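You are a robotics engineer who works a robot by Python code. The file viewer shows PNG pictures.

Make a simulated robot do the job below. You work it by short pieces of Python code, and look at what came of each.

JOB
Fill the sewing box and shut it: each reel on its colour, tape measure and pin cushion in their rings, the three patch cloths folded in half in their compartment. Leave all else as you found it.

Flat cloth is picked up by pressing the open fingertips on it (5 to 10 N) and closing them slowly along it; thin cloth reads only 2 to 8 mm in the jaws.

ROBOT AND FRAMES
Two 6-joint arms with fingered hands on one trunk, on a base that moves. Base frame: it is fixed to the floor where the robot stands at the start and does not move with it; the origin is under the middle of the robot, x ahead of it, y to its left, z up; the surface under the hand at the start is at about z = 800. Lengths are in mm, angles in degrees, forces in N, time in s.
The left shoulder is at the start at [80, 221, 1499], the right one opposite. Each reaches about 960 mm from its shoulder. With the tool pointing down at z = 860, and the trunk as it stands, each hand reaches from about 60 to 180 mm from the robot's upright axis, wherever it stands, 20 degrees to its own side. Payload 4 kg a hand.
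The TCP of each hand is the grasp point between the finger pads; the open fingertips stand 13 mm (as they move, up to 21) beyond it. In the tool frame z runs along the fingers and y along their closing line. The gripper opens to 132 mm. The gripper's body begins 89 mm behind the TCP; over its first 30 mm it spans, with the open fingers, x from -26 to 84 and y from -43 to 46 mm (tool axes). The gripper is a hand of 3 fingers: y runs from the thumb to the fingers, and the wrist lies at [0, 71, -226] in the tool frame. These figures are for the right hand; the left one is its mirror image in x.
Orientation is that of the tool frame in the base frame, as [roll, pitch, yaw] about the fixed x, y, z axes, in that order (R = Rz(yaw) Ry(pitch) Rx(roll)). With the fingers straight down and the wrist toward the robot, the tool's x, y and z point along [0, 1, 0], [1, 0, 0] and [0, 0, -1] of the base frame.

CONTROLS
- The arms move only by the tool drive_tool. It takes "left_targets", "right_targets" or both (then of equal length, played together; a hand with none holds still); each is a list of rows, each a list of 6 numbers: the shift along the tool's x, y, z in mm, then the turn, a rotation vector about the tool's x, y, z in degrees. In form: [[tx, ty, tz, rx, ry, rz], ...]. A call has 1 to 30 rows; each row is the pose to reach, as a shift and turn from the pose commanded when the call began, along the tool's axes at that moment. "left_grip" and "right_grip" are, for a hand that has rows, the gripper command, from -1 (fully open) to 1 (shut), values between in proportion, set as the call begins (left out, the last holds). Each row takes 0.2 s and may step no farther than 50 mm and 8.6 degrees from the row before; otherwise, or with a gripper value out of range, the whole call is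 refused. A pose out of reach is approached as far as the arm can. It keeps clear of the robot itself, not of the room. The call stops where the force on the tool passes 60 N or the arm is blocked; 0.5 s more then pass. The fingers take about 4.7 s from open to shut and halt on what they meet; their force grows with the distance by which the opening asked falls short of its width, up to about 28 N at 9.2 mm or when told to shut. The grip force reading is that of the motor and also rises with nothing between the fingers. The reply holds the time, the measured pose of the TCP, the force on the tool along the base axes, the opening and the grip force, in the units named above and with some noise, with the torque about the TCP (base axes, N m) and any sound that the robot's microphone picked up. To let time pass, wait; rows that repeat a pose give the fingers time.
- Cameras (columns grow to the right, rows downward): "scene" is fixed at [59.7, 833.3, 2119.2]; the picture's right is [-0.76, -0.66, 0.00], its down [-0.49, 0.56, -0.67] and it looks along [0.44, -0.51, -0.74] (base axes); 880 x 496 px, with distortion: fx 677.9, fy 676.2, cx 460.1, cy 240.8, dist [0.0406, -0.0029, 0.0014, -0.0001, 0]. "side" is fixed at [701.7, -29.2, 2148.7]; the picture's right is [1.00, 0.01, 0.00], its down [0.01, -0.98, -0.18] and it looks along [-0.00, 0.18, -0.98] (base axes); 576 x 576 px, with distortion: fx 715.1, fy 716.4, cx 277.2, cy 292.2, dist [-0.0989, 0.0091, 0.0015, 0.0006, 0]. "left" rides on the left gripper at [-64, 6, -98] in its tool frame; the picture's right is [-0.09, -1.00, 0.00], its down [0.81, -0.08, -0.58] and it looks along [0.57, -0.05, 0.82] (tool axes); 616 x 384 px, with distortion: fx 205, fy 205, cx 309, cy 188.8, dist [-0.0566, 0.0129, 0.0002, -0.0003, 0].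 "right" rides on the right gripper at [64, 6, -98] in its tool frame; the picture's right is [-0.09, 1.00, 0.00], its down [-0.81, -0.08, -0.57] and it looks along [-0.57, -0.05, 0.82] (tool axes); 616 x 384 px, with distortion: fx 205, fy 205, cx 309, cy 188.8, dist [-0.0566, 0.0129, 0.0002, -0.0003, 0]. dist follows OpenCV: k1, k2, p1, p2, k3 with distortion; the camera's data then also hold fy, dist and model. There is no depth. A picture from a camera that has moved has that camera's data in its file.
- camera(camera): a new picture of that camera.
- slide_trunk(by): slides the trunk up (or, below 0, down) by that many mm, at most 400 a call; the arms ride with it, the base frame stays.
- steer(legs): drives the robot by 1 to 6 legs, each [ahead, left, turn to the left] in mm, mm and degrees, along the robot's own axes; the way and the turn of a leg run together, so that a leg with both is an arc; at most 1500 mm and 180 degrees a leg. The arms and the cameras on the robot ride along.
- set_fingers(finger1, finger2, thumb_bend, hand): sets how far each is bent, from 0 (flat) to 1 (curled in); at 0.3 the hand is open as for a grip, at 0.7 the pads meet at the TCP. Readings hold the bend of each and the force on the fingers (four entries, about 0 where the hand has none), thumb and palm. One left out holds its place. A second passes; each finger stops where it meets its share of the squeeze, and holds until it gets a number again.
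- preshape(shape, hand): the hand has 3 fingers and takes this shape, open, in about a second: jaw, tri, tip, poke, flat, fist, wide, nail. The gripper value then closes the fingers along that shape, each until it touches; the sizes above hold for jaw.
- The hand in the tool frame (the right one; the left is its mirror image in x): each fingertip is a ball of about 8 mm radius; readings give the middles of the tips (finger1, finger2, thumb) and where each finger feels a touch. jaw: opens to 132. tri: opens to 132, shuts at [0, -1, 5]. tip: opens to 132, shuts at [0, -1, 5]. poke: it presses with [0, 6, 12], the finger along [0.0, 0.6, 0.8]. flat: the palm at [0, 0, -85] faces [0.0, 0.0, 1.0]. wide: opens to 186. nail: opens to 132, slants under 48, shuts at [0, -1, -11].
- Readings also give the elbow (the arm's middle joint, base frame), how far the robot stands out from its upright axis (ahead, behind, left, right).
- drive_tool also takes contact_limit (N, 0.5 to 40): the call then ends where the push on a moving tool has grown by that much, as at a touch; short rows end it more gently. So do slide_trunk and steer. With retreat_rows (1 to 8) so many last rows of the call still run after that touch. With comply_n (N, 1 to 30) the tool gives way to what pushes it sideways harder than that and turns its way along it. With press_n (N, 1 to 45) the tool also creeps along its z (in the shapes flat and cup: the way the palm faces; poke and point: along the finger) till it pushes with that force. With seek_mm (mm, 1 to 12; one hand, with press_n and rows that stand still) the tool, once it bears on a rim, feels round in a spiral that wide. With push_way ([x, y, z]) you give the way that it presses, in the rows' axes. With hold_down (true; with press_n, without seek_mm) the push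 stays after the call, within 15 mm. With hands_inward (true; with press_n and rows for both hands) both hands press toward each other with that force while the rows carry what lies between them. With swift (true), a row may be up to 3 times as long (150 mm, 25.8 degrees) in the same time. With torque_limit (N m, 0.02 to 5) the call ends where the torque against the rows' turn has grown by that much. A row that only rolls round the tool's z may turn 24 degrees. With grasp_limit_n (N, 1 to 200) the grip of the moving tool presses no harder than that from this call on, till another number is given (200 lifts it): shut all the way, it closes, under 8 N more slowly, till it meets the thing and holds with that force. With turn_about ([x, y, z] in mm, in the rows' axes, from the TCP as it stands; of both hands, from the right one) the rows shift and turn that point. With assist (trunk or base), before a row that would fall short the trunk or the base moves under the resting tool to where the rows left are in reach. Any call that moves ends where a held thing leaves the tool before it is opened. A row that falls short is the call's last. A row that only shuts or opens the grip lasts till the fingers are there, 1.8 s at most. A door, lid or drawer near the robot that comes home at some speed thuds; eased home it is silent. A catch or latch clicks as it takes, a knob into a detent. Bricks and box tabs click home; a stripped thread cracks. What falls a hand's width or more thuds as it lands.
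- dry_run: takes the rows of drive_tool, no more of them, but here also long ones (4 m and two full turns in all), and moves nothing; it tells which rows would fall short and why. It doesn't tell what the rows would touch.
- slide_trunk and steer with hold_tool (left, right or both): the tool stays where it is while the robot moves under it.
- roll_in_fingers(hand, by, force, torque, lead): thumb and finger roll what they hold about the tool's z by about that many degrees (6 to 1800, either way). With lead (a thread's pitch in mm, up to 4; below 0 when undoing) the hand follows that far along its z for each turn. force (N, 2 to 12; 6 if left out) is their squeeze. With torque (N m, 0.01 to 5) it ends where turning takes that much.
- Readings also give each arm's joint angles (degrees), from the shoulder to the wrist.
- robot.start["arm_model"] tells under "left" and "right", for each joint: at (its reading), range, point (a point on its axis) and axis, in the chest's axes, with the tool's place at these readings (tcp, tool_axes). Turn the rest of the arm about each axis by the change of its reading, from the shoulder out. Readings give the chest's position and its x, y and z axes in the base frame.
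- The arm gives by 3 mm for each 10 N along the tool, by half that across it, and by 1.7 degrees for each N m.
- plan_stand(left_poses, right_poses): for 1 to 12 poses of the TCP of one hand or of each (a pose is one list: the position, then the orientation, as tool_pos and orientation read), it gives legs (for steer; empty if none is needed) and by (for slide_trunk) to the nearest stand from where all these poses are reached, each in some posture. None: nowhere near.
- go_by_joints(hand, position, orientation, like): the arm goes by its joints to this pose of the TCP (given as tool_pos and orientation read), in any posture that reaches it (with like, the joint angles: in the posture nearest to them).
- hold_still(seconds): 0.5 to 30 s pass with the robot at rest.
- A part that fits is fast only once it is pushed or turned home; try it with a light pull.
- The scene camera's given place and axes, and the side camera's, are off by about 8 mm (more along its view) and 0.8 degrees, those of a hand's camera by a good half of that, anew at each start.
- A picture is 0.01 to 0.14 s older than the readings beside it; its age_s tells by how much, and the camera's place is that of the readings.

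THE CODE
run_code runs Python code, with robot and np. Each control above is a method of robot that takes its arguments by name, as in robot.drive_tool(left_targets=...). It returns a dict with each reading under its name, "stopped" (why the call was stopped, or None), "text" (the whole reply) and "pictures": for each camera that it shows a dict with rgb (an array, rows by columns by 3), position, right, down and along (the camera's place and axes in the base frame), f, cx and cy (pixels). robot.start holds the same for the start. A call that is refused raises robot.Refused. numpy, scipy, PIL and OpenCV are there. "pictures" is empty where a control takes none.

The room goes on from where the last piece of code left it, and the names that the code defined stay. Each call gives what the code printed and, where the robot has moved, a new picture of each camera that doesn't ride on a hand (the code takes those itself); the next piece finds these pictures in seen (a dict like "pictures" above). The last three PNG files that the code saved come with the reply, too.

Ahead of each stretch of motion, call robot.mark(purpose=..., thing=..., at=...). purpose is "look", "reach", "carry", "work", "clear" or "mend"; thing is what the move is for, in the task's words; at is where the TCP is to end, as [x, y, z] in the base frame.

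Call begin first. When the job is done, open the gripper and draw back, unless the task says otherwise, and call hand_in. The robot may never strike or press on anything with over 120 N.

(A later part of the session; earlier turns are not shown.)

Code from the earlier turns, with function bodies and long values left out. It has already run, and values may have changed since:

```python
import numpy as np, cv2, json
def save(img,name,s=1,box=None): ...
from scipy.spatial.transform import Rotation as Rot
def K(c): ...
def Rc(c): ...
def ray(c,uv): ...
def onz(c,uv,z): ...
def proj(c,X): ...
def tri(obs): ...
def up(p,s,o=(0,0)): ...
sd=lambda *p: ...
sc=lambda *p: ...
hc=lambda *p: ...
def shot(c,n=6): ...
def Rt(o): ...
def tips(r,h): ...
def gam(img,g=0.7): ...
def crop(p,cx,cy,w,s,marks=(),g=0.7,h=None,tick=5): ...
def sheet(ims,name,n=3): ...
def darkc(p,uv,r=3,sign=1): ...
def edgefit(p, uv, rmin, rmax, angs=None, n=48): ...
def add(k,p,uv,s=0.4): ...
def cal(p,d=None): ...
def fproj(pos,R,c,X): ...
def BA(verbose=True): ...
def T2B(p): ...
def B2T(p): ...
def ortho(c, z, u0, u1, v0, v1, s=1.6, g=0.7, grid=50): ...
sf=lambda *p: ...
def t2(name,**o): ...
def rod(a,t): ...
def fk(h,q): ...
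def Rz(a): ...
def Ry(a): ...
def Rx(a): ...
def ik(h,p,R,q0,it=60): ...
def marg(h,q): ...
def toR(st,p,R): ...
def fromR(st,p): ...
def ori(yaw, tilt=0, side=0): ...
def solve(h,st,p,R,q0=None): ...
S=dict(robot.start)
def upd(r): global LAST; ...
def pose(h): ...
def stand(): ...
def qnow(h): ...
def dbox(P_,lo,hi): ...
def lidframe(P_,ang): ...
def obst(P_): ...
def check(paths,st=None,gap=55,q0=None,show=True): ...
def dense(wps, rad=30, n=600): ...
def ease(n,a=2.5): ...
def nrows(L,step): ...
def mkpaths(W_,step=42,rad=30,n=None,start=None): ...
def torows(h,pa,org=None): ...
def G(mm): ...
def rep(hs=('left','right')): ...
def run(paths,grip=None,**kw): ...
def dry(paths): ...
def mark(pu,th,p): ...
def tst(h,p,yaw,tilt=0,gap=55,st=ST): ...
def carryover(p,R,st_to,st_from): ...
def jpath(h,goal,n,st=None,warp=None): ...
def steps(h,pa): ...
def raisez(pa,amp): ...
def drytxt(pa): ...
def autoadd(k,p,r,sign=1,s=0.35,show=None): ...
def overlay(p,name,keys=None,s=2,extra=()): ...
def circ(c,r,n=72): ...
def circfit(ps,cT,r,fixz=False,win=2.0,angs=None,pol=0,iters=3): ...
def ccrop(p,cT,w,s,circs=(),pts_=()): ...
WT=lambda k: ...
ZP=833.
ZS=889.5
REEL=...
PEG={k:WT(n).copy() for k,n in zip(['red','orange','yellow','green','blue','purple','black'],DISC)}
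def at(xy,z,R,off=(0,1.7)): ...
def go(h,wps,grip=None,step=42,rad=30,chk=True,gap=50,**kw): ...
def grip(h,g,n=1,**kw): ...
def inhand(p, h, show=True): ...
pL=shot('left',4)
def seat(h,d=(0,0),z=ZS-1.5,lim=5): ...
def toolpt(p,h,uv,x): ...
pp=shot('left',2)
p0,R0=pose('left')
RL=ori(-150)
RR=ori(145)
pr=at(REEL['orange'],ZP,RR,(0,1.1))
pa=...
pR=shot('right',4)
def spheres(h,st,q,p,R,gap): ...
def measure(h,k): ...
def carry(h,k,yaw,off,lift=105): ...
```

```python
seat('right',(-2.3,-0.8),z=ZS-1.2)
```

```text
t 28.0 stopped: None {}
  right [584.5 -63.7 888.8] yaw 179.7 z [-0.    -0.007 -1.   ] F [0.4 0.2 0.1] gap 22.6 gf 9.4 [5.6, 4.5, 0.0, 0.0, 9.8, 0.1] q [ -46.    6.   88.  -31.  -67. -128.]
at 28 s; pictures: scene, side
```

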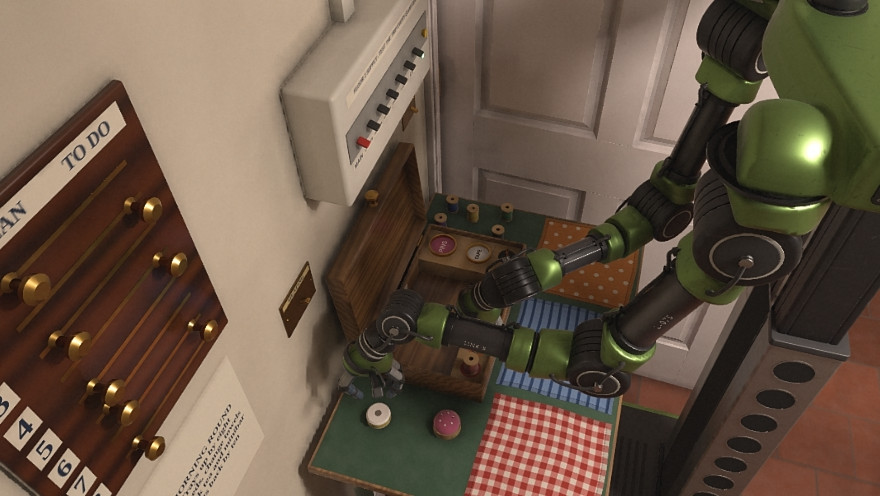

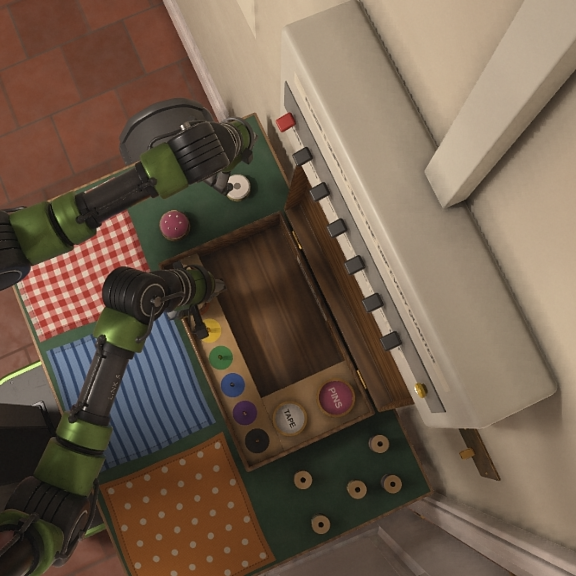

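```python
RC={h:pose(h)[1] for h in('left','right')}
def run(paths,grip=None,**kw):
    a={h+'_targets':torows(h,pa,(pose(h)[0],RC[h])) for h,pa in paths.items()}
    for h,g in (grip or {}).items(): a[h+'_grip']=g
    r=upd(robot.drive_tool(**a,**kw))
    for h,pa in paths.items():
        Rm=pose(h)[1]; Rp=pa[-1][1]; e=Rot.from_matrix(Rm@Rp.T).as_rotvec()
        RC[h]=Rm if (r['stopped'] and np.linalg.norm(e)>0.015) or np.linalg.norm(e)>0.05 else Rot.from_rotvec(e*.3).as_matrix()@Rp
        print('  miss',h,(pose(h)[0]-pa[-1][0]).round(1),np.degrees(e).round(2))
    rep(list(paths)); return r
def seat(h,d=(0,0),z=ZS-1.2,lim=5):
    p0,_=pose(h); R0=RC[h]; a=p0+[d[0],d[1],-5]; b=np.array([a[0],a[1],z]); n=int(np.ceil((a[2]-z)/5))
    return run({h:[(a+(b-a)*k/n,R0) for k in range(n+1)]},contact_limit=lim)
def release(h,thing,gap=44):
    mark('clear',thing,pose(h)[0]); grip(h,G(gap))
def fetch(k,yaw,h='right',zt=925):
    p0,R0=pose(h); R=ori(yaw); pr=at(REEL[k],ZP,R,(0,1.1)); mark('reach',k+' reel',pr)
    go(h,[(np.r_[p0[:2],zt+8],RC[h]),(np.r_[pr[:2],zt-15],R),(pr,R)],rad=[16,35],grip=G(50))
    e=pose(h)[0]-pr
    if np.linalg.norm(e[:2])>2.5 or S['stopped']: print('OFF',e); return False
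    grip(h,1,grasp_limit_n=10); print(S[h+'_touch']); p=shot(h,4); inhand(p,h); save(gam(p['rgb']),'right.png',1.5); return True
release('right','orange reel')
fetch('yellow',120)
```

```text
t 29.1 stopped: None {}
  right [584.4 -63.7 888.7] yaw 179.7 z [-0.    -0.007 -1.   ] F [-0.2 -0.5 -0.4] gap 43.1 gf 0.0 [0.0, 0.1, 0.0, 0.0, 0.1, 0.0] q [ -46.    6.   88.  -31.  -67. -128.]
  tips [[13.0, 29.7, 5.3], [-12.3, 30.3, 5.0], [-0.1, -31.1, 4.3]]
right rows 16 noIK [] margin [ 61.  66.  47. 128.  40.  40.] maxdq 6 q [   8.   13.   69.  -36.  -61. -115.] {'table': (20, 15, 19), 'box': (19, 0, 23)}
 arm-arm 39 0
  miss right [ 0.8  0.2 -2. ] [0.09 0.05 0.4 ]
t 33.5 stopped: None {}
  right [ 712.1 -485.   831. ] yaw 120.4 z [-0.001  0.002 -1.   ] F [ 0.5 -0.3  0.4] gap 49.6 gf 0.1 [0.1, 0.1, 0.1, 0.0, 0.0, 0.1] q [   7.   14.   68.  -36.  -60. -116.]
t 35.5 stopped: None {}
  right [ 712.2 -484.9  831. ] yaw 120.4 z [-0.001  0.002 -1.   ] F [ 0.5 -0.1  0.6] gap 24.8 gf 8.5 [3.9, 3.2, 0.0, 0.0, 6.5, 0.0] q [   7.   14.   68.  -36.  -60. -116.]
  tips [[12.5, 21.4, 4.4], [-12.2, 19.8, 5.3], [-0.1, -20.4, 3.9]]
[[9.6, 14.9, 4.5], [-6.7, 15.2, 5.2], [-1.0, -13.3, 4.5]]
 top [ 711.73 -482.24  839.     16.66] 0.18 tool [-0.96  2.56 -8.  ] top3 [  0.54   2.73 -10.05] bottom [-2.56  2.01 29.95]
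at 36 s; pictures: scene, side, right.png
```

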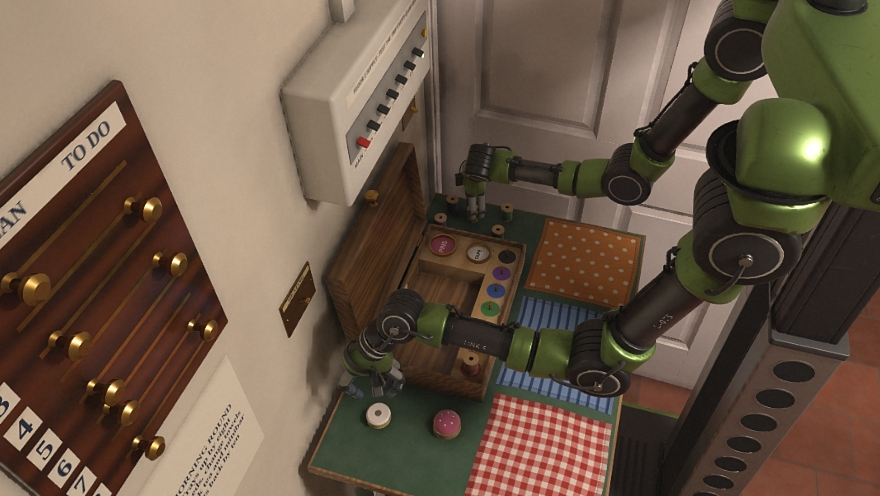

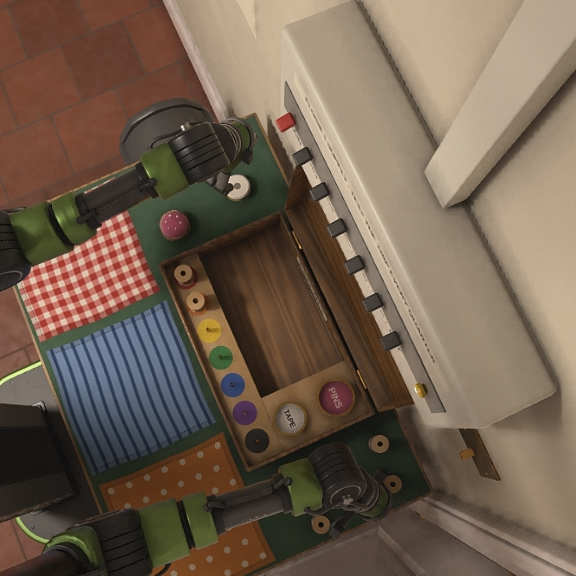

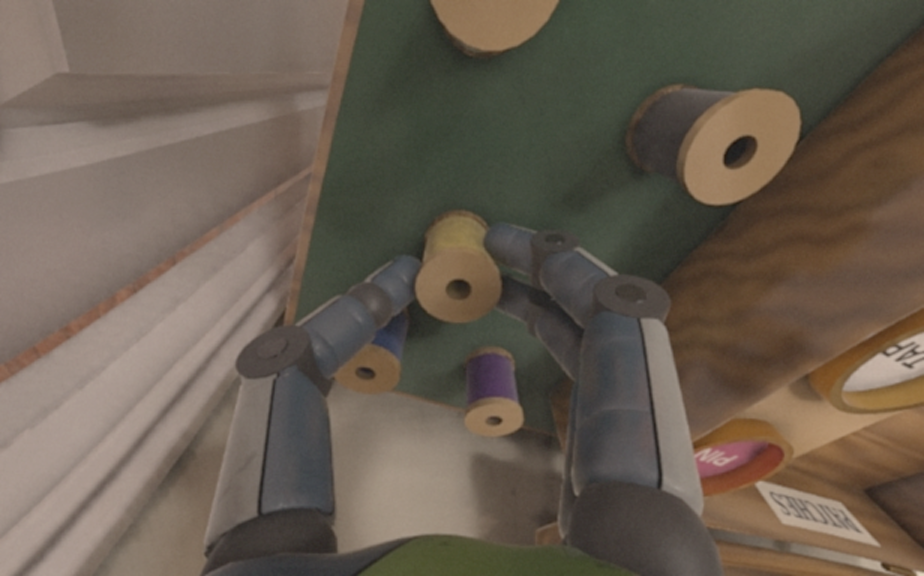

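```python
HOLD={}
def topfit(p,h):
    tp,R=pose(h); g=tp+R@np.array([0,1.5,0]); zt=tp[2]+HOLD['top']
    top,e1,n1=circfit([p],(g[0],g[1],zt),16.3,True,2.5); top,e1,n1=circfit([p],top[:3],16.3,True,1.2)
    return top,R.T@(top[:3]-tp)
def held(h):
    HOLD['top']=841-pose(h)[0][2]; p=shot(h,4); top,t=topfit(p,h); HOLD['t']=t; HOLD['ax']=pose(h)[1].T@[0,0,-1.]; print(' held: top',top,t.round(2)); save(gam(p['rgb']),h+'.png',1.5)
def measure(h,k):
    p=shot(h,4); top,t=topfit(p,h); tp,R=pose(h)
    sh_=t-HOLD['t']; foot=tp+R@(HOLD['t']+40*HOLD['ax']-0.5*sh_)
    c=B2T(cal(p)['position']); a=np.degrees(np.arctan2(c[1]-PEG[k][1],c[0]-PEG[k][0]))
    cc=cal(p); im=cv2.GaussianBlur(p['rgb'].astype(np.float32),(0,0),0.5); A=np.radians(a+np.arange(-96,97,6)); best=None; x=PEG[k]
    for du in np.arange(-2.5,2.51,.25):
        for dv in np.arange(-2.5,2.51,.25):
            ring=lambda r: proj(cc,T2B(np.stack([x[0]+du+r*np.cos(A),x[1]+dv+r*np.sin(A),0*A+x[2]],1))).astype(np.float32)
            s=lambda uv: cv2.remap(im,uv[None,:,0].copy(),uv[None,:,1].copy(),cv2.INTER_LINEAR)[0]
            sc_=np.sqrt(np.linalg.norm(s(ring(21.0))-s(ring(22.4)),axis=1)).sum()
            if best is None or sc_>best[0]: best=(sc_,du,dv)
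    dsc=x+[best[1],best[2],0]; d=(dsc-foot)[:2]
    print(' top',top,'moved in hand',sh_.round(2),'disc off model',best[1:],'foot above tray',round(foot[2]-857.4,1),'correction',d.round(2))
    sheet([ccrop(p,foot,110,7,[(top[:3],16.3),(foot,16.3),(dsc,21.7)])],'a.png',1)
    return d
def carry(h,k,yaw,lift=105):
    R=ori(yaw); p0,_=pose(h); z=857.4+36+40-HOLD['top']; pe=at(PEG[k],z,R,HOLD['t'][:2])
    mark('carry',k+' reel',pe-[0,0,36])
    go(h,[(p0+[0,0,lift],RC[h]),(pe+[0,0,14],R),(pe,R)],rad=[40,14],gap=25)
def zseat(): return 857.4+40-HOLD['top']-1.2
held('right')
carry('right','yellow',178)
d=measure('right','yellow')
```

```text
held: top [ 710.41 -482.89  841.     16.33] [  0.51   2.67 -10.  ]
right rows 15 noIK [] margin [ 67.  65.  43. 129.  40.  36.] maxdq 7 q [ -40.    1.  100.  -28.  -71. -135.] {'table': (30, 0, 27), 'box': (43, 14, 19)}
 arm-arm 87 14
  miss right [-0.6 -0.1  2. ] [ 0.31  0.19 -0.1 ]
t 39.5 stopped: None {}
  right [ 585.4 -115.5  925.4] yaw 177.9 z [-0.003  0.005 -1.   ] F [ 0.   0.  -0.4] gap 25.1 gf 9.7 [5.5, 3.6, 0.0, 0.1, 8.2, 0.1] q [ -40.    1.  100.  -27.  -71. -135.]
 top [ 582.99 -115.54  935.4    16.29] moved in hand [-0.46 -0.27  0.  ] disc off model (np.float64(0.0), np.float64(-0.25)) foot above tray 38.0 correction [ 0.78 -0.07]
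at 40 s; pictures: scene, side, right.png, a.png
```

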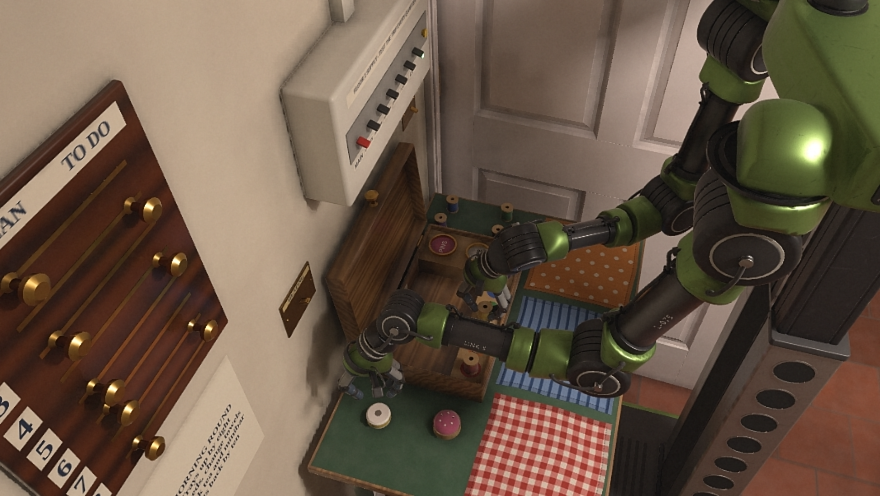

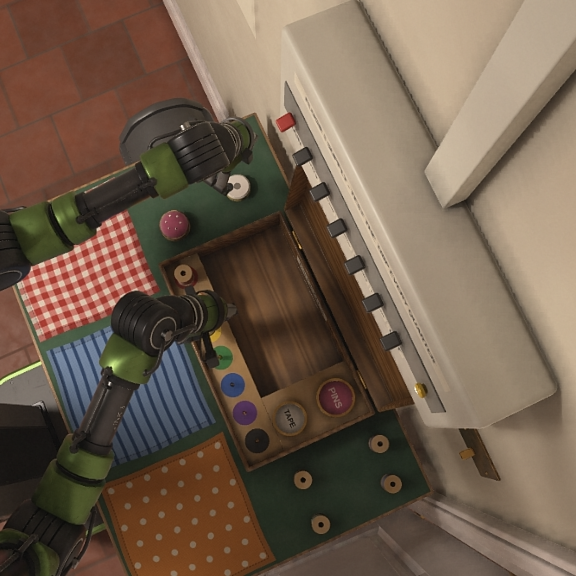

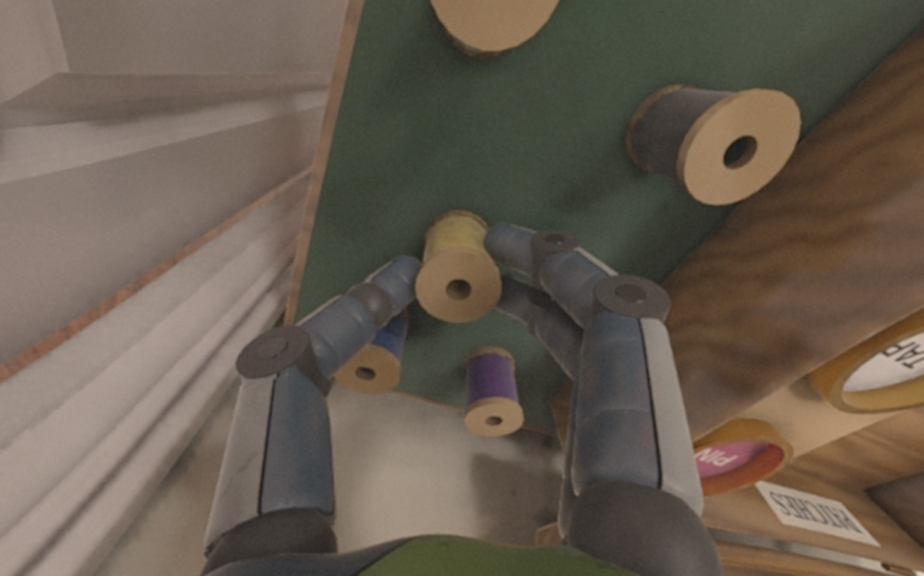

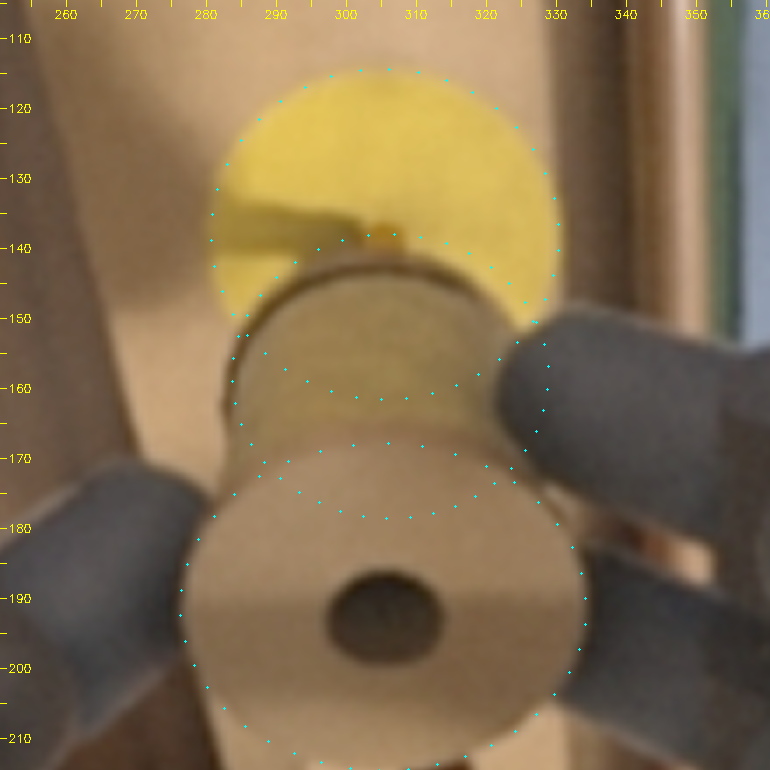

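```python
def footfit(p,foot):
    cc=cal(p); c=B2T(cc['position']); a=np.degrees(np.arctan2(c[1]-foot[1],c[0]-foot[0])); im=cv2.GaussianBlur(p['rgb'].astype(np.float32),(0,0),0.5)
    A=np.radians(a+np.arange(-54,55,6)); best=None
    s=lambda uv: cv2.remap(im,uv[None,:,0].copy(),uv[None,:,1].copy(),cv2.INTER_LINEAR)[0]
    for du in np.arange(-3.5,3.51,.25):
        for dv in np.arange(-3.5,3.51,.25):
            ring=lambda r,z: s(proj(cc,T2B(np.stack([foot[0]+du+r*np.cos(A),foot[1]+dv+r*np.sin(A),0*A+foot[2]+z],1))).astype(np.float32))
            e=lambda r,z: np.sqrt(np.linalg.norm(ring(r-.55,z)-ring(r+.55,z),axis=1)).sum()
            sc_=e(16.3,0)+e(14.9,3)
            if best is None or sc_>best[0]: best=(sc_,du,dv)
    return foot+[best[1],best[2],0]
def measure(h,k):
    p=shot(h,4); top,t=topfit(p,h); tp,R=pose(h)
    sh_=t-HOLD['t']; foot0=tp+R@(HOLD['t']+40*HOLD['ax']-0.5*sh_); foot=footfit(p,foot0)
    c=B2T(cal(p)['position']); a=np.degrees(np.arctan2(c[1]-PEG[k][1],c[0]-PEG[k][0]))
    cc=cal(p); im=cv2.GaussianBlur(p['rgb'].astype(np.float32),(0,0),0.5); A=np.radians(a+np.arange(-96,97,6)); best=None; x=PEG[k]
    for du in np.arange(-2.5,2.51,.25):
        for dv in np.arange(-2.5,2.51,.25):
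            ring=lambda r: proj(cc,T2B(np.stack([x[0]+du+r*np.cos(A),x[1]+dv+r*np.sin(A),0*A+x[2]],1))).astype(np.float32)
            s=lambda uv: cv2.remap(im,uv[None,:,0].copy(),uv[None,:,1].copy(),cv2.INTER_LINEAR)[0]
            sc_=np.sqrt(np.linalg.norm(s(ring(21.0))-s(ring(22.4)),axis=1)).sum()
            if best is None or sc_>best[0]: best=(sc_,du,dv)
    dsc=x+[best[1],best[2],0]; d=(dsc-(.7*foot+.3*top[:3]))[:2]
    print(' top',top,'moved in hand',sh_.round(2),'foot fit off',(foot-foot0).round(2),'disc off model',best[1:],'foot above tray',round(foot[2]-857.4,1),'correction',d.round(2))
    sheet([ccrop(p,foot,110,7,[(top[:3],16.3),(foot,16.3),(dsc,21.7)])],'a.png',1)
    return d
d=measure('right','yellow')
if np.linalg.norm(d-[-.3,-1.4])<1.2: seat('right',d,z=zseat())
```

```text
top [ 582.98 -115.54  935.4    16.26] moved in hand [-0.46 -0.26  0.  ] foot fit off [1.25 1.5  0.  ] disc off model (np.float64(0.0), np.float64(-0.25)) foot above tray 38.0 correction [-0.24 -1.26]
  miss right [ 0.5 -0.2  0.3] [ 0.22  0.23 -0.07]
t 41.5 stopped: None {}
  right [ 585.6 -117.   886.5] yaw 177.9 z [-0.005  0.005 -1.   ] F [-0.1  0.5  1.6] gap 25.1 gf 10.0 [5.5, 3.7, 0.0, 0.0, 8.4, 0.0] q [ -40.    1.   94.  -28.  -66. -132.]
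at 42 s; pictures: scene, side, a.png
```

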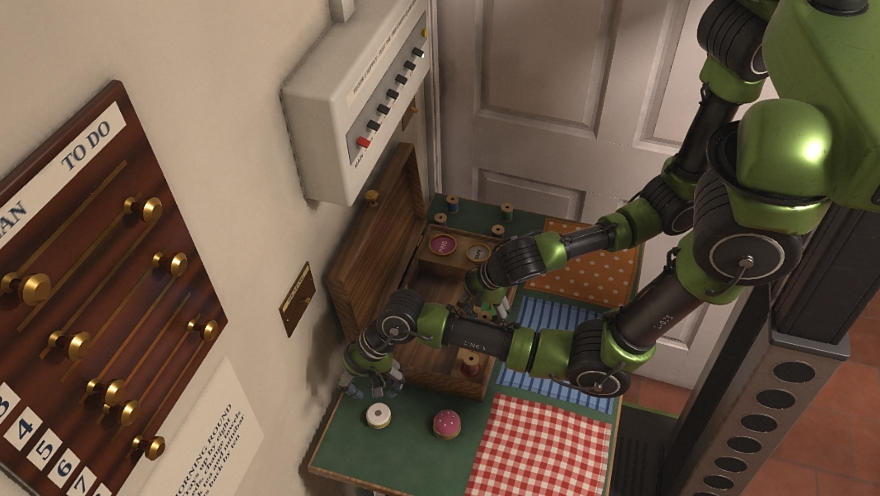

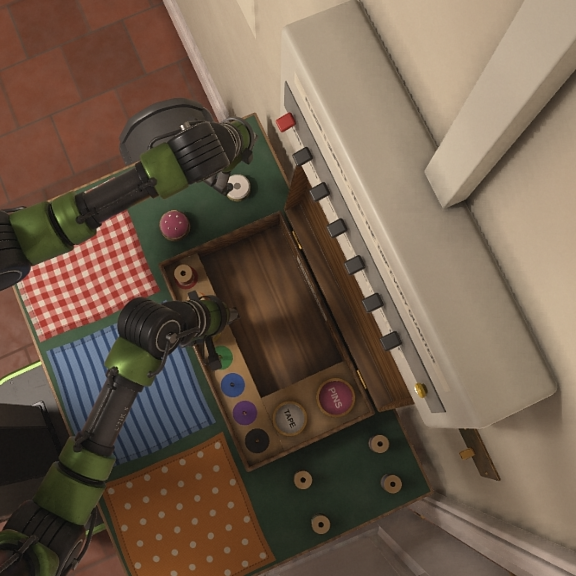

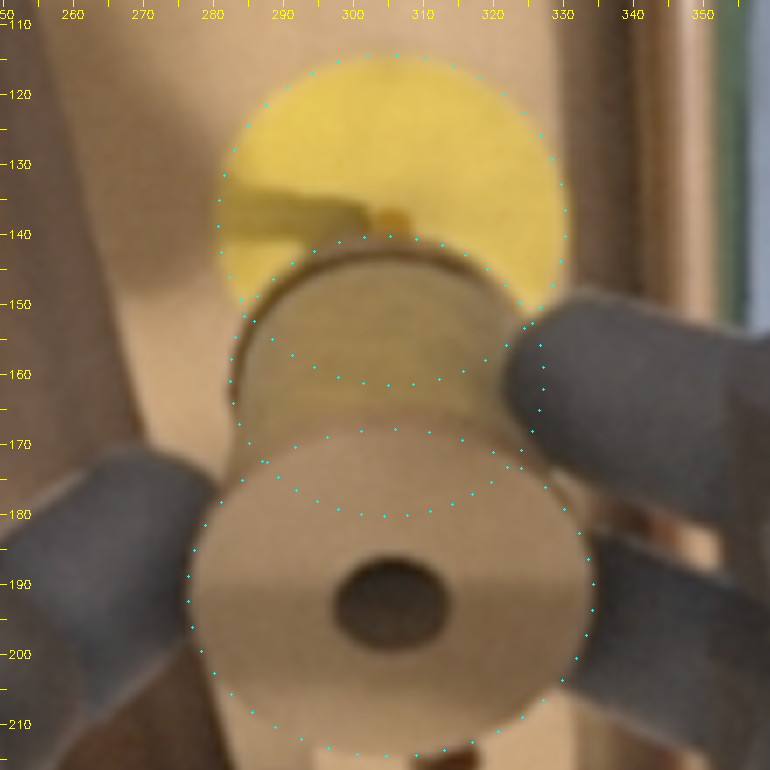

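```python
def fetch(k,yaw,h='right',zt=925):
    p0,R0=pose(h); R=ori(yaw); pr=at(REEL[k],ZP,R,(0,1.1)); mark('reach',k+' reel',pr)
    go(h,[(np.r_[p0[:2],zt+8],RC[h]),(np.r_[pr[:2],zt-15],R),(pr,R)],rad=[16,35],grip=G(50))
    e=pose(h)[0]-pr
    if np.linalg.norm(e[:2])>2.8 or S['stopped']: print('OFF',e); return False
    grip(h,1,grasp_limit_n=10); print(S[h+'_touch']); held(h); return 20<S[h+'_finger_gap']<28
release('right','yellow reel')
if fetch('green',135):
    carry('right','green',175); d=measure('right','green')
```

```text
t 42.7 stopped: None {}
  right [ 585.5 -117.1  885.9] yaw 177.9 z [-0.003  0.005 -1.   ] F [0.1 0.  0.8] gap 44.0 gf 0.1 [0.0, 0.0, 0.0, 0.0, 0.1, 0.0] q [ -40.    1.   94.  -28.  -66. -132.]
  tips [[11.7, 29.7, 5.4], [-11.3, 30.6, 4.8], [0.1, -31.0, 3.8]]
right rows 15 noIK [] margin [ 67.  58.  38. 136.  43.  26.] maxdq 6 q [  16.   -2.   87.  -24.  -52. -142.] {'table': (20, 14, 19), 'box': (17, 0, 19)}
 arm-arm 91 1
  miss right [ 0.5 -0.9 -0.6] [0.21 0.07 0.3 ]
t 46.2 stopped: None {}
  right [ 627.  -514.5  832.4] yaw 135.3 z [-0.001  0.004 -1.   ] F [ 0.1 -0.   0.7] gap 49.6 gf 0.1 [0.0, 0.1, 0.1, 0.0, 0.1, 0.0] q [  16.   -1.   87.  -23.  -52. -142.]
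t 48.2 stopped: None {}
  right [ 626.6 -514.   832.6] yaw 135.3 z [-0.001  0.004 -1.   ] F [-0.  -0.1  0.5] gap 25.1 gf 7.6 [4.1, 2.6, 0.0, 0.1, 6.7, 0.0] q [  16.   -1.   87.  -23.  -52. -142.]
  tips [[12.2, 21.8, 4.8], [-11.9, 20.0, 6.2], [0.3, -20.3, 3.5]]
[[8.2, 16.5, 5.1], [-9.3, 15.6, 5.3], [1.4, -13.1, 3.7]]
 held: top [ 624.21 -511.9   841.     16.27] [ 0.22  3.22 -8.39]
right rows 14 noIK [] margin [ 73.  57.  35. 138.  43.  24.] maxdq 6 q [ -34.   -4.  105.  -26.  -70. -138.] {'table': (32, 0, 27), 'box': (44, 13, 19)}
 arm-arm 136 13
  miss right [ 0.4  0.7 -0.2] [-0.21 -0.08 -0.1 ]
t 51.6 stopped: None {}
  right [ 586.8 -169.1  924.8] yaw 174.9 z [ 0.001 -0.004 -1.   ] F [-0.3 -0.3  0.1] gap 24.5 gf 10.2 [5.2, 4.0, 0.0, 0.0, 8.8, 0.0] q [ -35.   -4.  105.  -26.  -70. -138.]
 top [ 584.15 -168.65  933.2    16.26] moved in hand [-0.44 -0.51 -0.02] foot fit off [2.   0.25 0.  ] disc off model (np.float64(0.25), np.float64(-0.25)) foot above tray 35.8 correction [-1.61 -1.02]
at 52 s; pictures: scene, side, right.png, a.png
```

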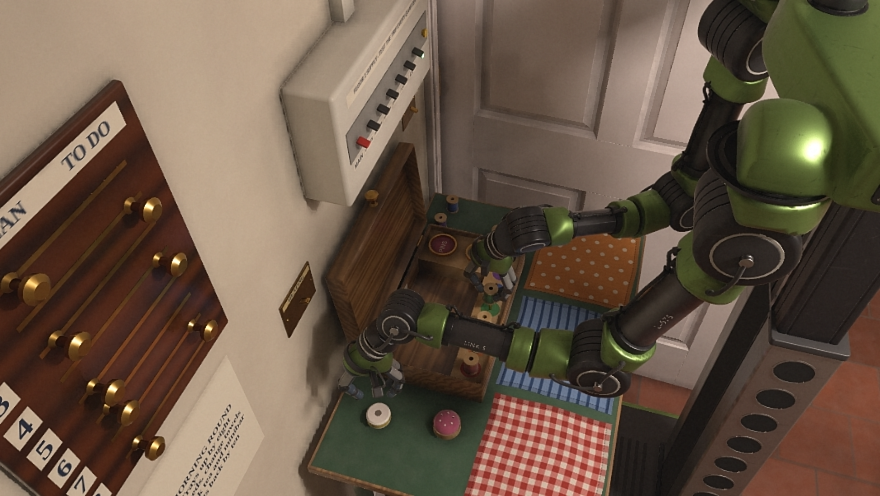

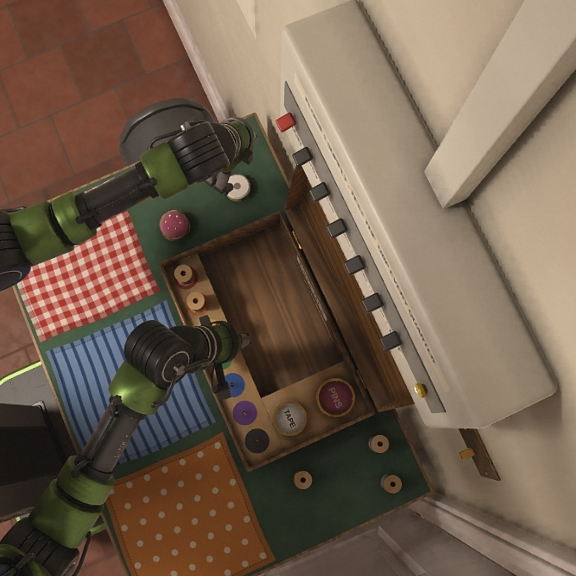

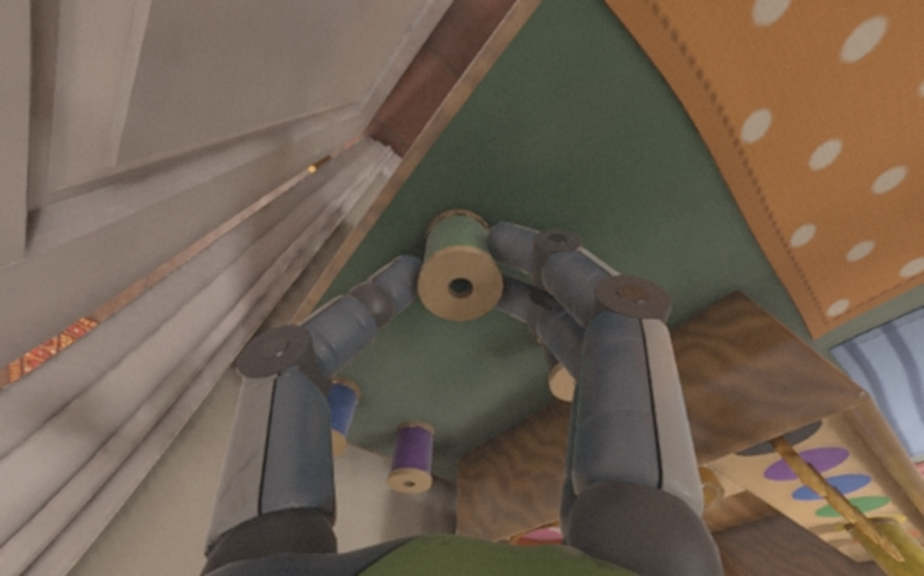

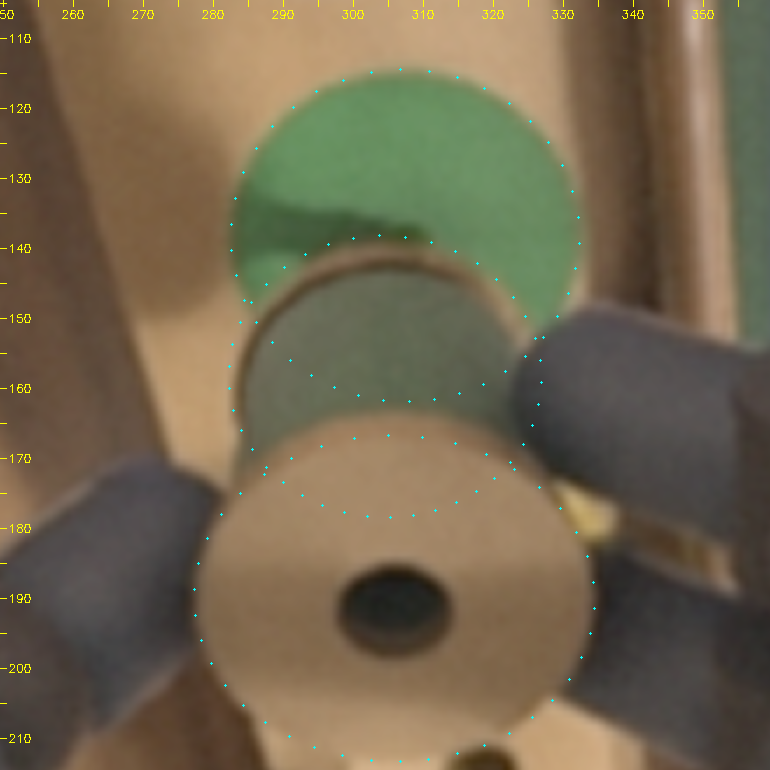

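```python
def seated(h): 
    ok=pose(h)[0][2]<zseat()+2.2; print('seated',ok); return ok
seat('right',d+[.1,-.3],z=zseat())
if seated('right'):
    release('right','green reel')
    if fetch('blue',145):
        carry('right','blue',172); d=measure('right','blue')
```

```text
miss right [0.3 0.  0.6] [-0.15 -0.06 -0.17]
t 53.6 stopped: None {}
  right [ 585.6 -170.4  888.4] yaw 174.8 z [ 0.001 -0.004 -1.   ] F [-0.1  0.4  0.2] gap 24.5 gf 10.0 [5.2, 4.0, 0.0, 0.0, 8.8, 0.1] q [ -34.   -4.   99.  -27.  -65. -135.]
seated True
t 54.7 stopped: None {}
  right [ 585.6 -170.4  888.2] yaw 174.8 z [ 0.003 -0.002 -1.   ] F [-0.3  0.1 -0.1] gap 43.7 gf 0.0 [0.0, 0.0, 0.0, 0.0, 0.0, 0.0] q [ -34.   -4.   99.  -27.  -65. -135.]
  tips [[12.4, 29.3, 5.0], [-12.0, 30.1, 5.1], [-0.1, -29.4, 3.8]]
right rows 14 noIK [] margin [ 73.  62.  41. 137.  44.  20.] maxdq 8 q [  12.   22.   57.  -22.  -43. -145.] {'table': (20, 13, 19), 'wall': (37, 13, 29), 'lid': (51, 7, 29), 'box': (19, 0, 23)}
 arm-arm 138 0
  miss right [ 0.3 -0.5 -1. ] [ 0.13 -0.34 -0.1 ]
t 58.5 stopped: None {}
  right [ 773.6 -503.2  832. ] yaw 144.9 z [ 0.006  0.002 -1.   ] F [-0.1  0.2  0. ] gap 50.2 gf 0.0 [0.0, 0.1, 0.1, 0.1, 0.0, 0.0] q [  11.   22.   57.  -22.  -43. -144.]
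t 60.4 stopped: None {}
  right [ 773.4 -502.9  832.1] yaw 144.9 z [ 0.006  0.002 -1.   ] F [ 0.5 -0.2  0.7] gap 24.8 gf 7.5 [4.4, 2.9, 0.0, 0.0, 7.4, 0.0] q [  11.   22.   57.  -22.  -43. -144.]
  tips [[12.5, 21.2, 5.7], [-12.4, 21.3, 4.4], [0.6, -19.8, 4.1]]
[[9.7, 14.2, 4.7], [-8.4, 16.2, 5.5], [0.1, -14.1, 3.4]]
 held: top [ 771.33 -500.86  841.     16.19] [-0.53  2.86 -8.91]
right rows 13 noIK [] margin [ 80.  58.  36. 140.  45.  18.] maxdq 8 q [ -27.   -8.  109.  -24.  -68. -142.] {'table': (32, 0, 19), 'wall': (42, 1, 29), 'wsw': (57, 3, 15), 'box': (43, 12, 19)}
 arm-arm 186 12
  miss right [-0.5  0.6  0.7] [0.11 0.09 0.1 ]
t 63.5 stopped: None {}
  right [ 585.5 -224.1  925.2] yaw 172.1 z [-0.001  0.002 -1.   ] F [ 0.6  0.2 -0.1] gap 24.8 gf 9.8 [5.3, 4.0, 0.0, 0.1, 9.1, 0.0] q [ -27.   -8.  109.  -23.  -68. -142.]
 top [ 583.3  -223.35  934.1    16.36] moved in hand [ 0.08 -0.55  0.01] foot fit off [ 2.   -0.25  0.  ] disc off model (np.float64(0.0), np.float64(0.0)) foot above tray 36.7 correction [-0.77 -0.36]
at 64 s; pictures: scene, side, right.png, a.png
```

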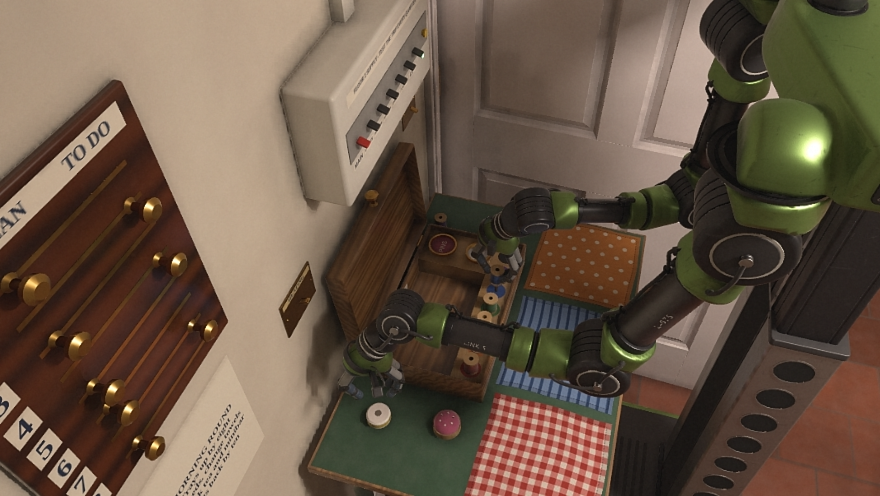

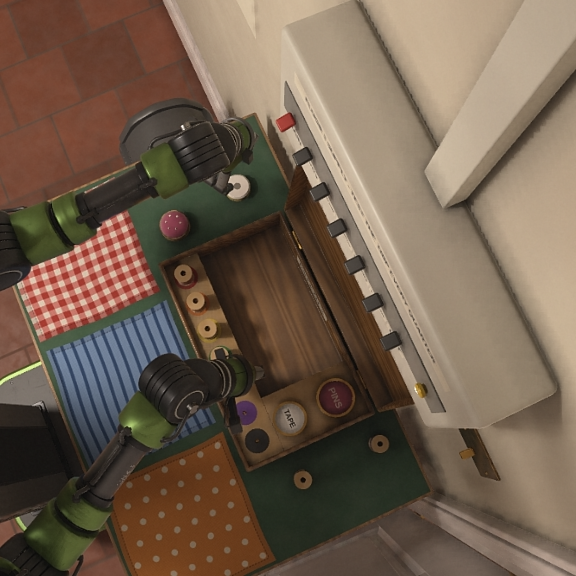

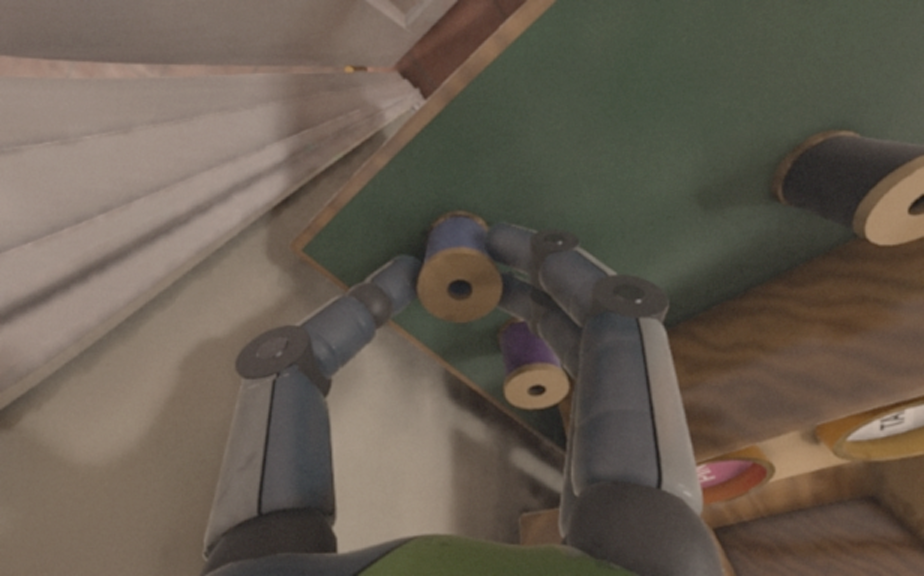

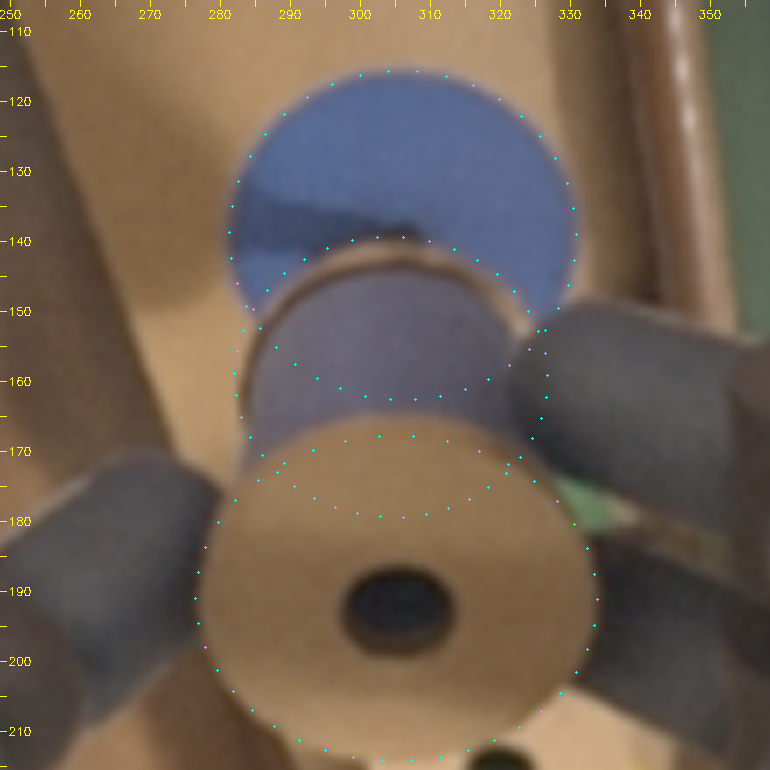

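```python
seat('right',d+[0,-.2],z=zseat())
if seated('right'):
    release('right','blue reel')
    for yaw in (150,158,165):
        p0,_=pose('right'); R=ori(yaw); pr=at(REEL['purple'],ZP,R,(0,1.1))
        pa=mkpaths({'right':[(np.r_[p0[:2],933],RC['right']),(np.array([700,-425,920.]),R),(np.r_[pr[:2],900],R),(pr,R)]},42,[16,50,30]); check(pa,gap=48)
```

```text
miss right [-0.2  0.   0.3] [0.08 0.06 0.07]
t 65.6 stopped: None {}
  right [ 584.5 -224.6  887.6] yaw 172.1 z [-0.001  0.002 -1.   ] F [-0.1 -0.   1.7] gap 24.8 gf 9.7 [5.5, 4.1, 0.1, 0.0, 9.3, 0.1] q [ -27.   -8.  103.  -24.  -63. -140.]
seated True
t 66.7 stopped: None {}
  right [ 584.3 -224.4  887.1] yaw 172.1 z [-0.001  0.004 -1.   ] F [-0.5  0.2  0.1] gap 43.4 gf 0.1 [0.0, 0.0, 0.0, 0.0, 0.0, 0.0] q [ -27.   -8.  103.  -24.  -63. -140.]
  tips [[11.6, 30.7, 5.1], [-12.0, 29.5, 5.0], [0.5, -30.6, 3.7]]
right rows 13 noIK [] margin [ 80.  58.  38. 140.  46.  22.] maxdq 10 q [   4.   21.   58.  -24.  -45. -141.] {'table': (20, 12, 19), 'wall': (25, 10, 29), 'lid': (15, 12, 15), 'box': (9, 12, 25)}
 arm-arm 188 1
right rows 13 noIK [] margin [ 80.  58.  37. 140.  47.  13.] maxdq 10 q [   5.   20.   59.  -17.  -42. -153.] {'table': (20, 12, 19), 'wall': (22, 10, 29), 'lid': (15, 12, 15), 'box': (14, 12, 25)}
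 arm-arm 188 1
right rows 13 noIK [] margin [ 80.  58.  37. 140.  47.   3.] maxdq 9 q [   6.   20.   59.  -10.  -40. -165.] {'table': (20, 12, 19), 'wall': (20, 12, 29), 'lid': (16, 12, 15), 'box': (18, 0, 19)}
 arm-arm 188 1
at 67 s; pictures: scene, side
```

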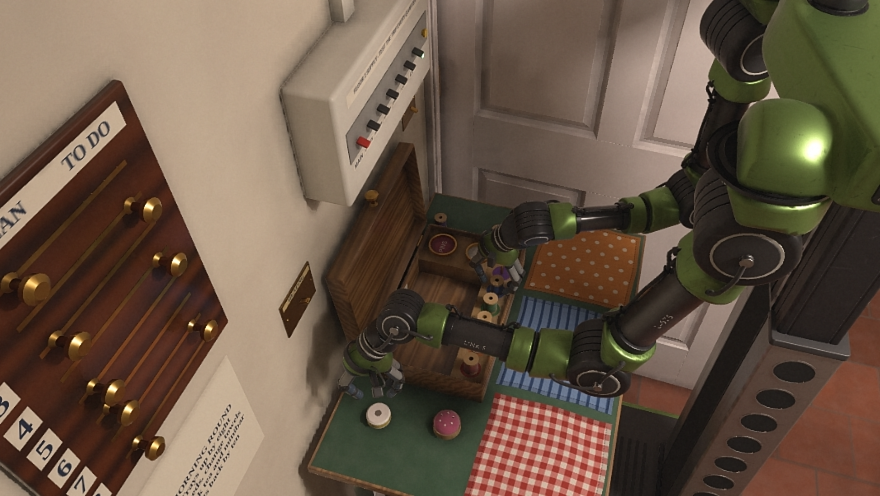

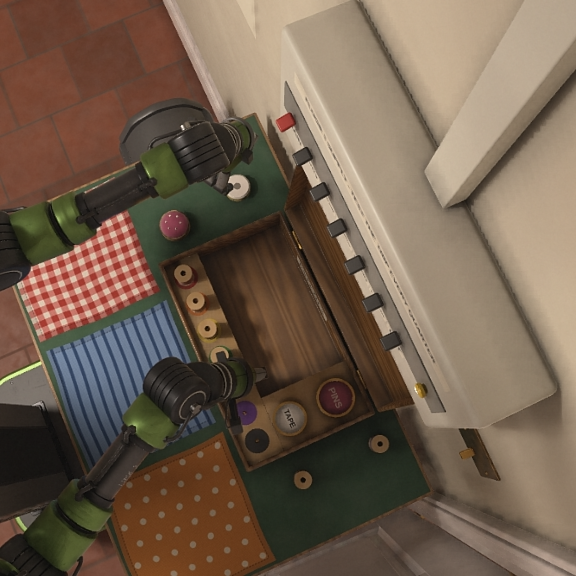

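```python
p0,_=pose('right'); R=ori(157); pr=at(REEL['purple'],ZP,R,(0,1.1)); mark('reach','purple reel',pr)
go('right',[(np.r_[p0[:2],933],RC['right']),(np.array([695,-428,920.]),R),(np.r_[pr[:2],895],R),(pr,R)],step=36,rad=[16,50,30],grip=G(48),gap=48)
e=pose('right')[0]-pr
if np.linalg.norm(e[:2])<2.8 and not S['stopped']:
    grip('right',1,grasp_limit_n=10); print(S['right_touch']); held('right')
    if 20<S['right_finger_gap']<28:
        R2=ori(168); p0,_=pose('right'); pe=at(PEG['purple'],857.4+36+40-HOLD['top'],R2,HOLD['t'][:2]+[0,-1]); mark('carry','purple reel',pe-[0,0,36])
        go('right',[(p0+[0,0,70],RC['right']),(np.array([700,-415,940.]),RC['right']),(pe+[0,0,14],R2),(pe,R2)],step=38,rad=[35,45,14],gap=25)
        d=measure('right','purple')
```

```text
right rows 14 noIK [] margin [ 80.  58.  37. 140.  47.  14.] maxdq 9 q [   5.   20.   59.  -18.  -42. -152.] {'table': (20, 13, 19), 'wall': (22, 12, 29), 'lid': (15, 13, 15), 'box': (13, 13, 25)}
 arm-arm 187 1
  miss right [ 0.3 -0.6  0.1] [0.17 0.15 0.1 ]
t 70.1 stopped: None {}
  right [ 783.  -429.4  833.1] yaw 157.1 z [-0.003  0.003 -1.   ] F [-0.2 -0.1 -0.1] gap 48.0 gf 0.1 [0.1, 0.0, 0.0, 0.1, 0.0, 0.0] q [   4.   21.   58.  -18.  -42. -152.]
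t 71.8 stopped: None {}
  right [ 782.7 -429.5  833.2] yaw 157.1 z [-0.003  0.003 -1.   ] F [-0.1 -0.  -0.2] gap 25.1 gf 6.8 [3.3, 3.7, 0.0, 0.0, 6.8, 0.0] q [   4.   21.   59.  -18.  -42. -152.]
  tips [[11.5, 20.3, 4.6], [-12.2, 21.1, 5.7], [0.9, -21.1, 3.7]]
[[8.5, 14.0, 5.0], [-9.5, 15.0, 4.6], [-1.1, -13.7, 3.9]]
 held: top [ 781.31 -427.24  841.     16.12] [-1.55  2.17 -7.79]
right rows 12 noIK [] margin [ 89.  55.  34. 143.  47.  14.] maxdq 9 q [ -18.  -11.  112.  -21.  -67. -147.] {'table': (31, 0, 27), 'wall': (27, 0, 29), 'lid': (17, 0, 15), 'box': (21, 0, 24)}
 arm-arm 235 11
  miss right [ 0.2  0.8 -0.2] [-0.02 -0.1   0.  ]
t 74.8 stopped: None {}
  right [ 584.2 -278.7  925.4] yaw 168.0 z [ 0.002 -0.    -1.   ] F [-0.3  0.3 -0.7] gap 24.2 gf 10.0 [4.6, 4.9, 0.0, 0.0, 9.2, 0.0] q [ -19.  -11.  112.  -21.  -67. -146.]
 top [ 582.99 -276.95  933.2    16.16] moved in hand [ 0.05 -0.59 -0.01] foot fit off [ 1.25 -1.    0.  ] disc off model (np.float64(-0.25), np.float64(0.0)) foot above tray 35.8 correction [-0.47 -0.24]
at 75 s; pictures: scene, side, right.png, a.png
```

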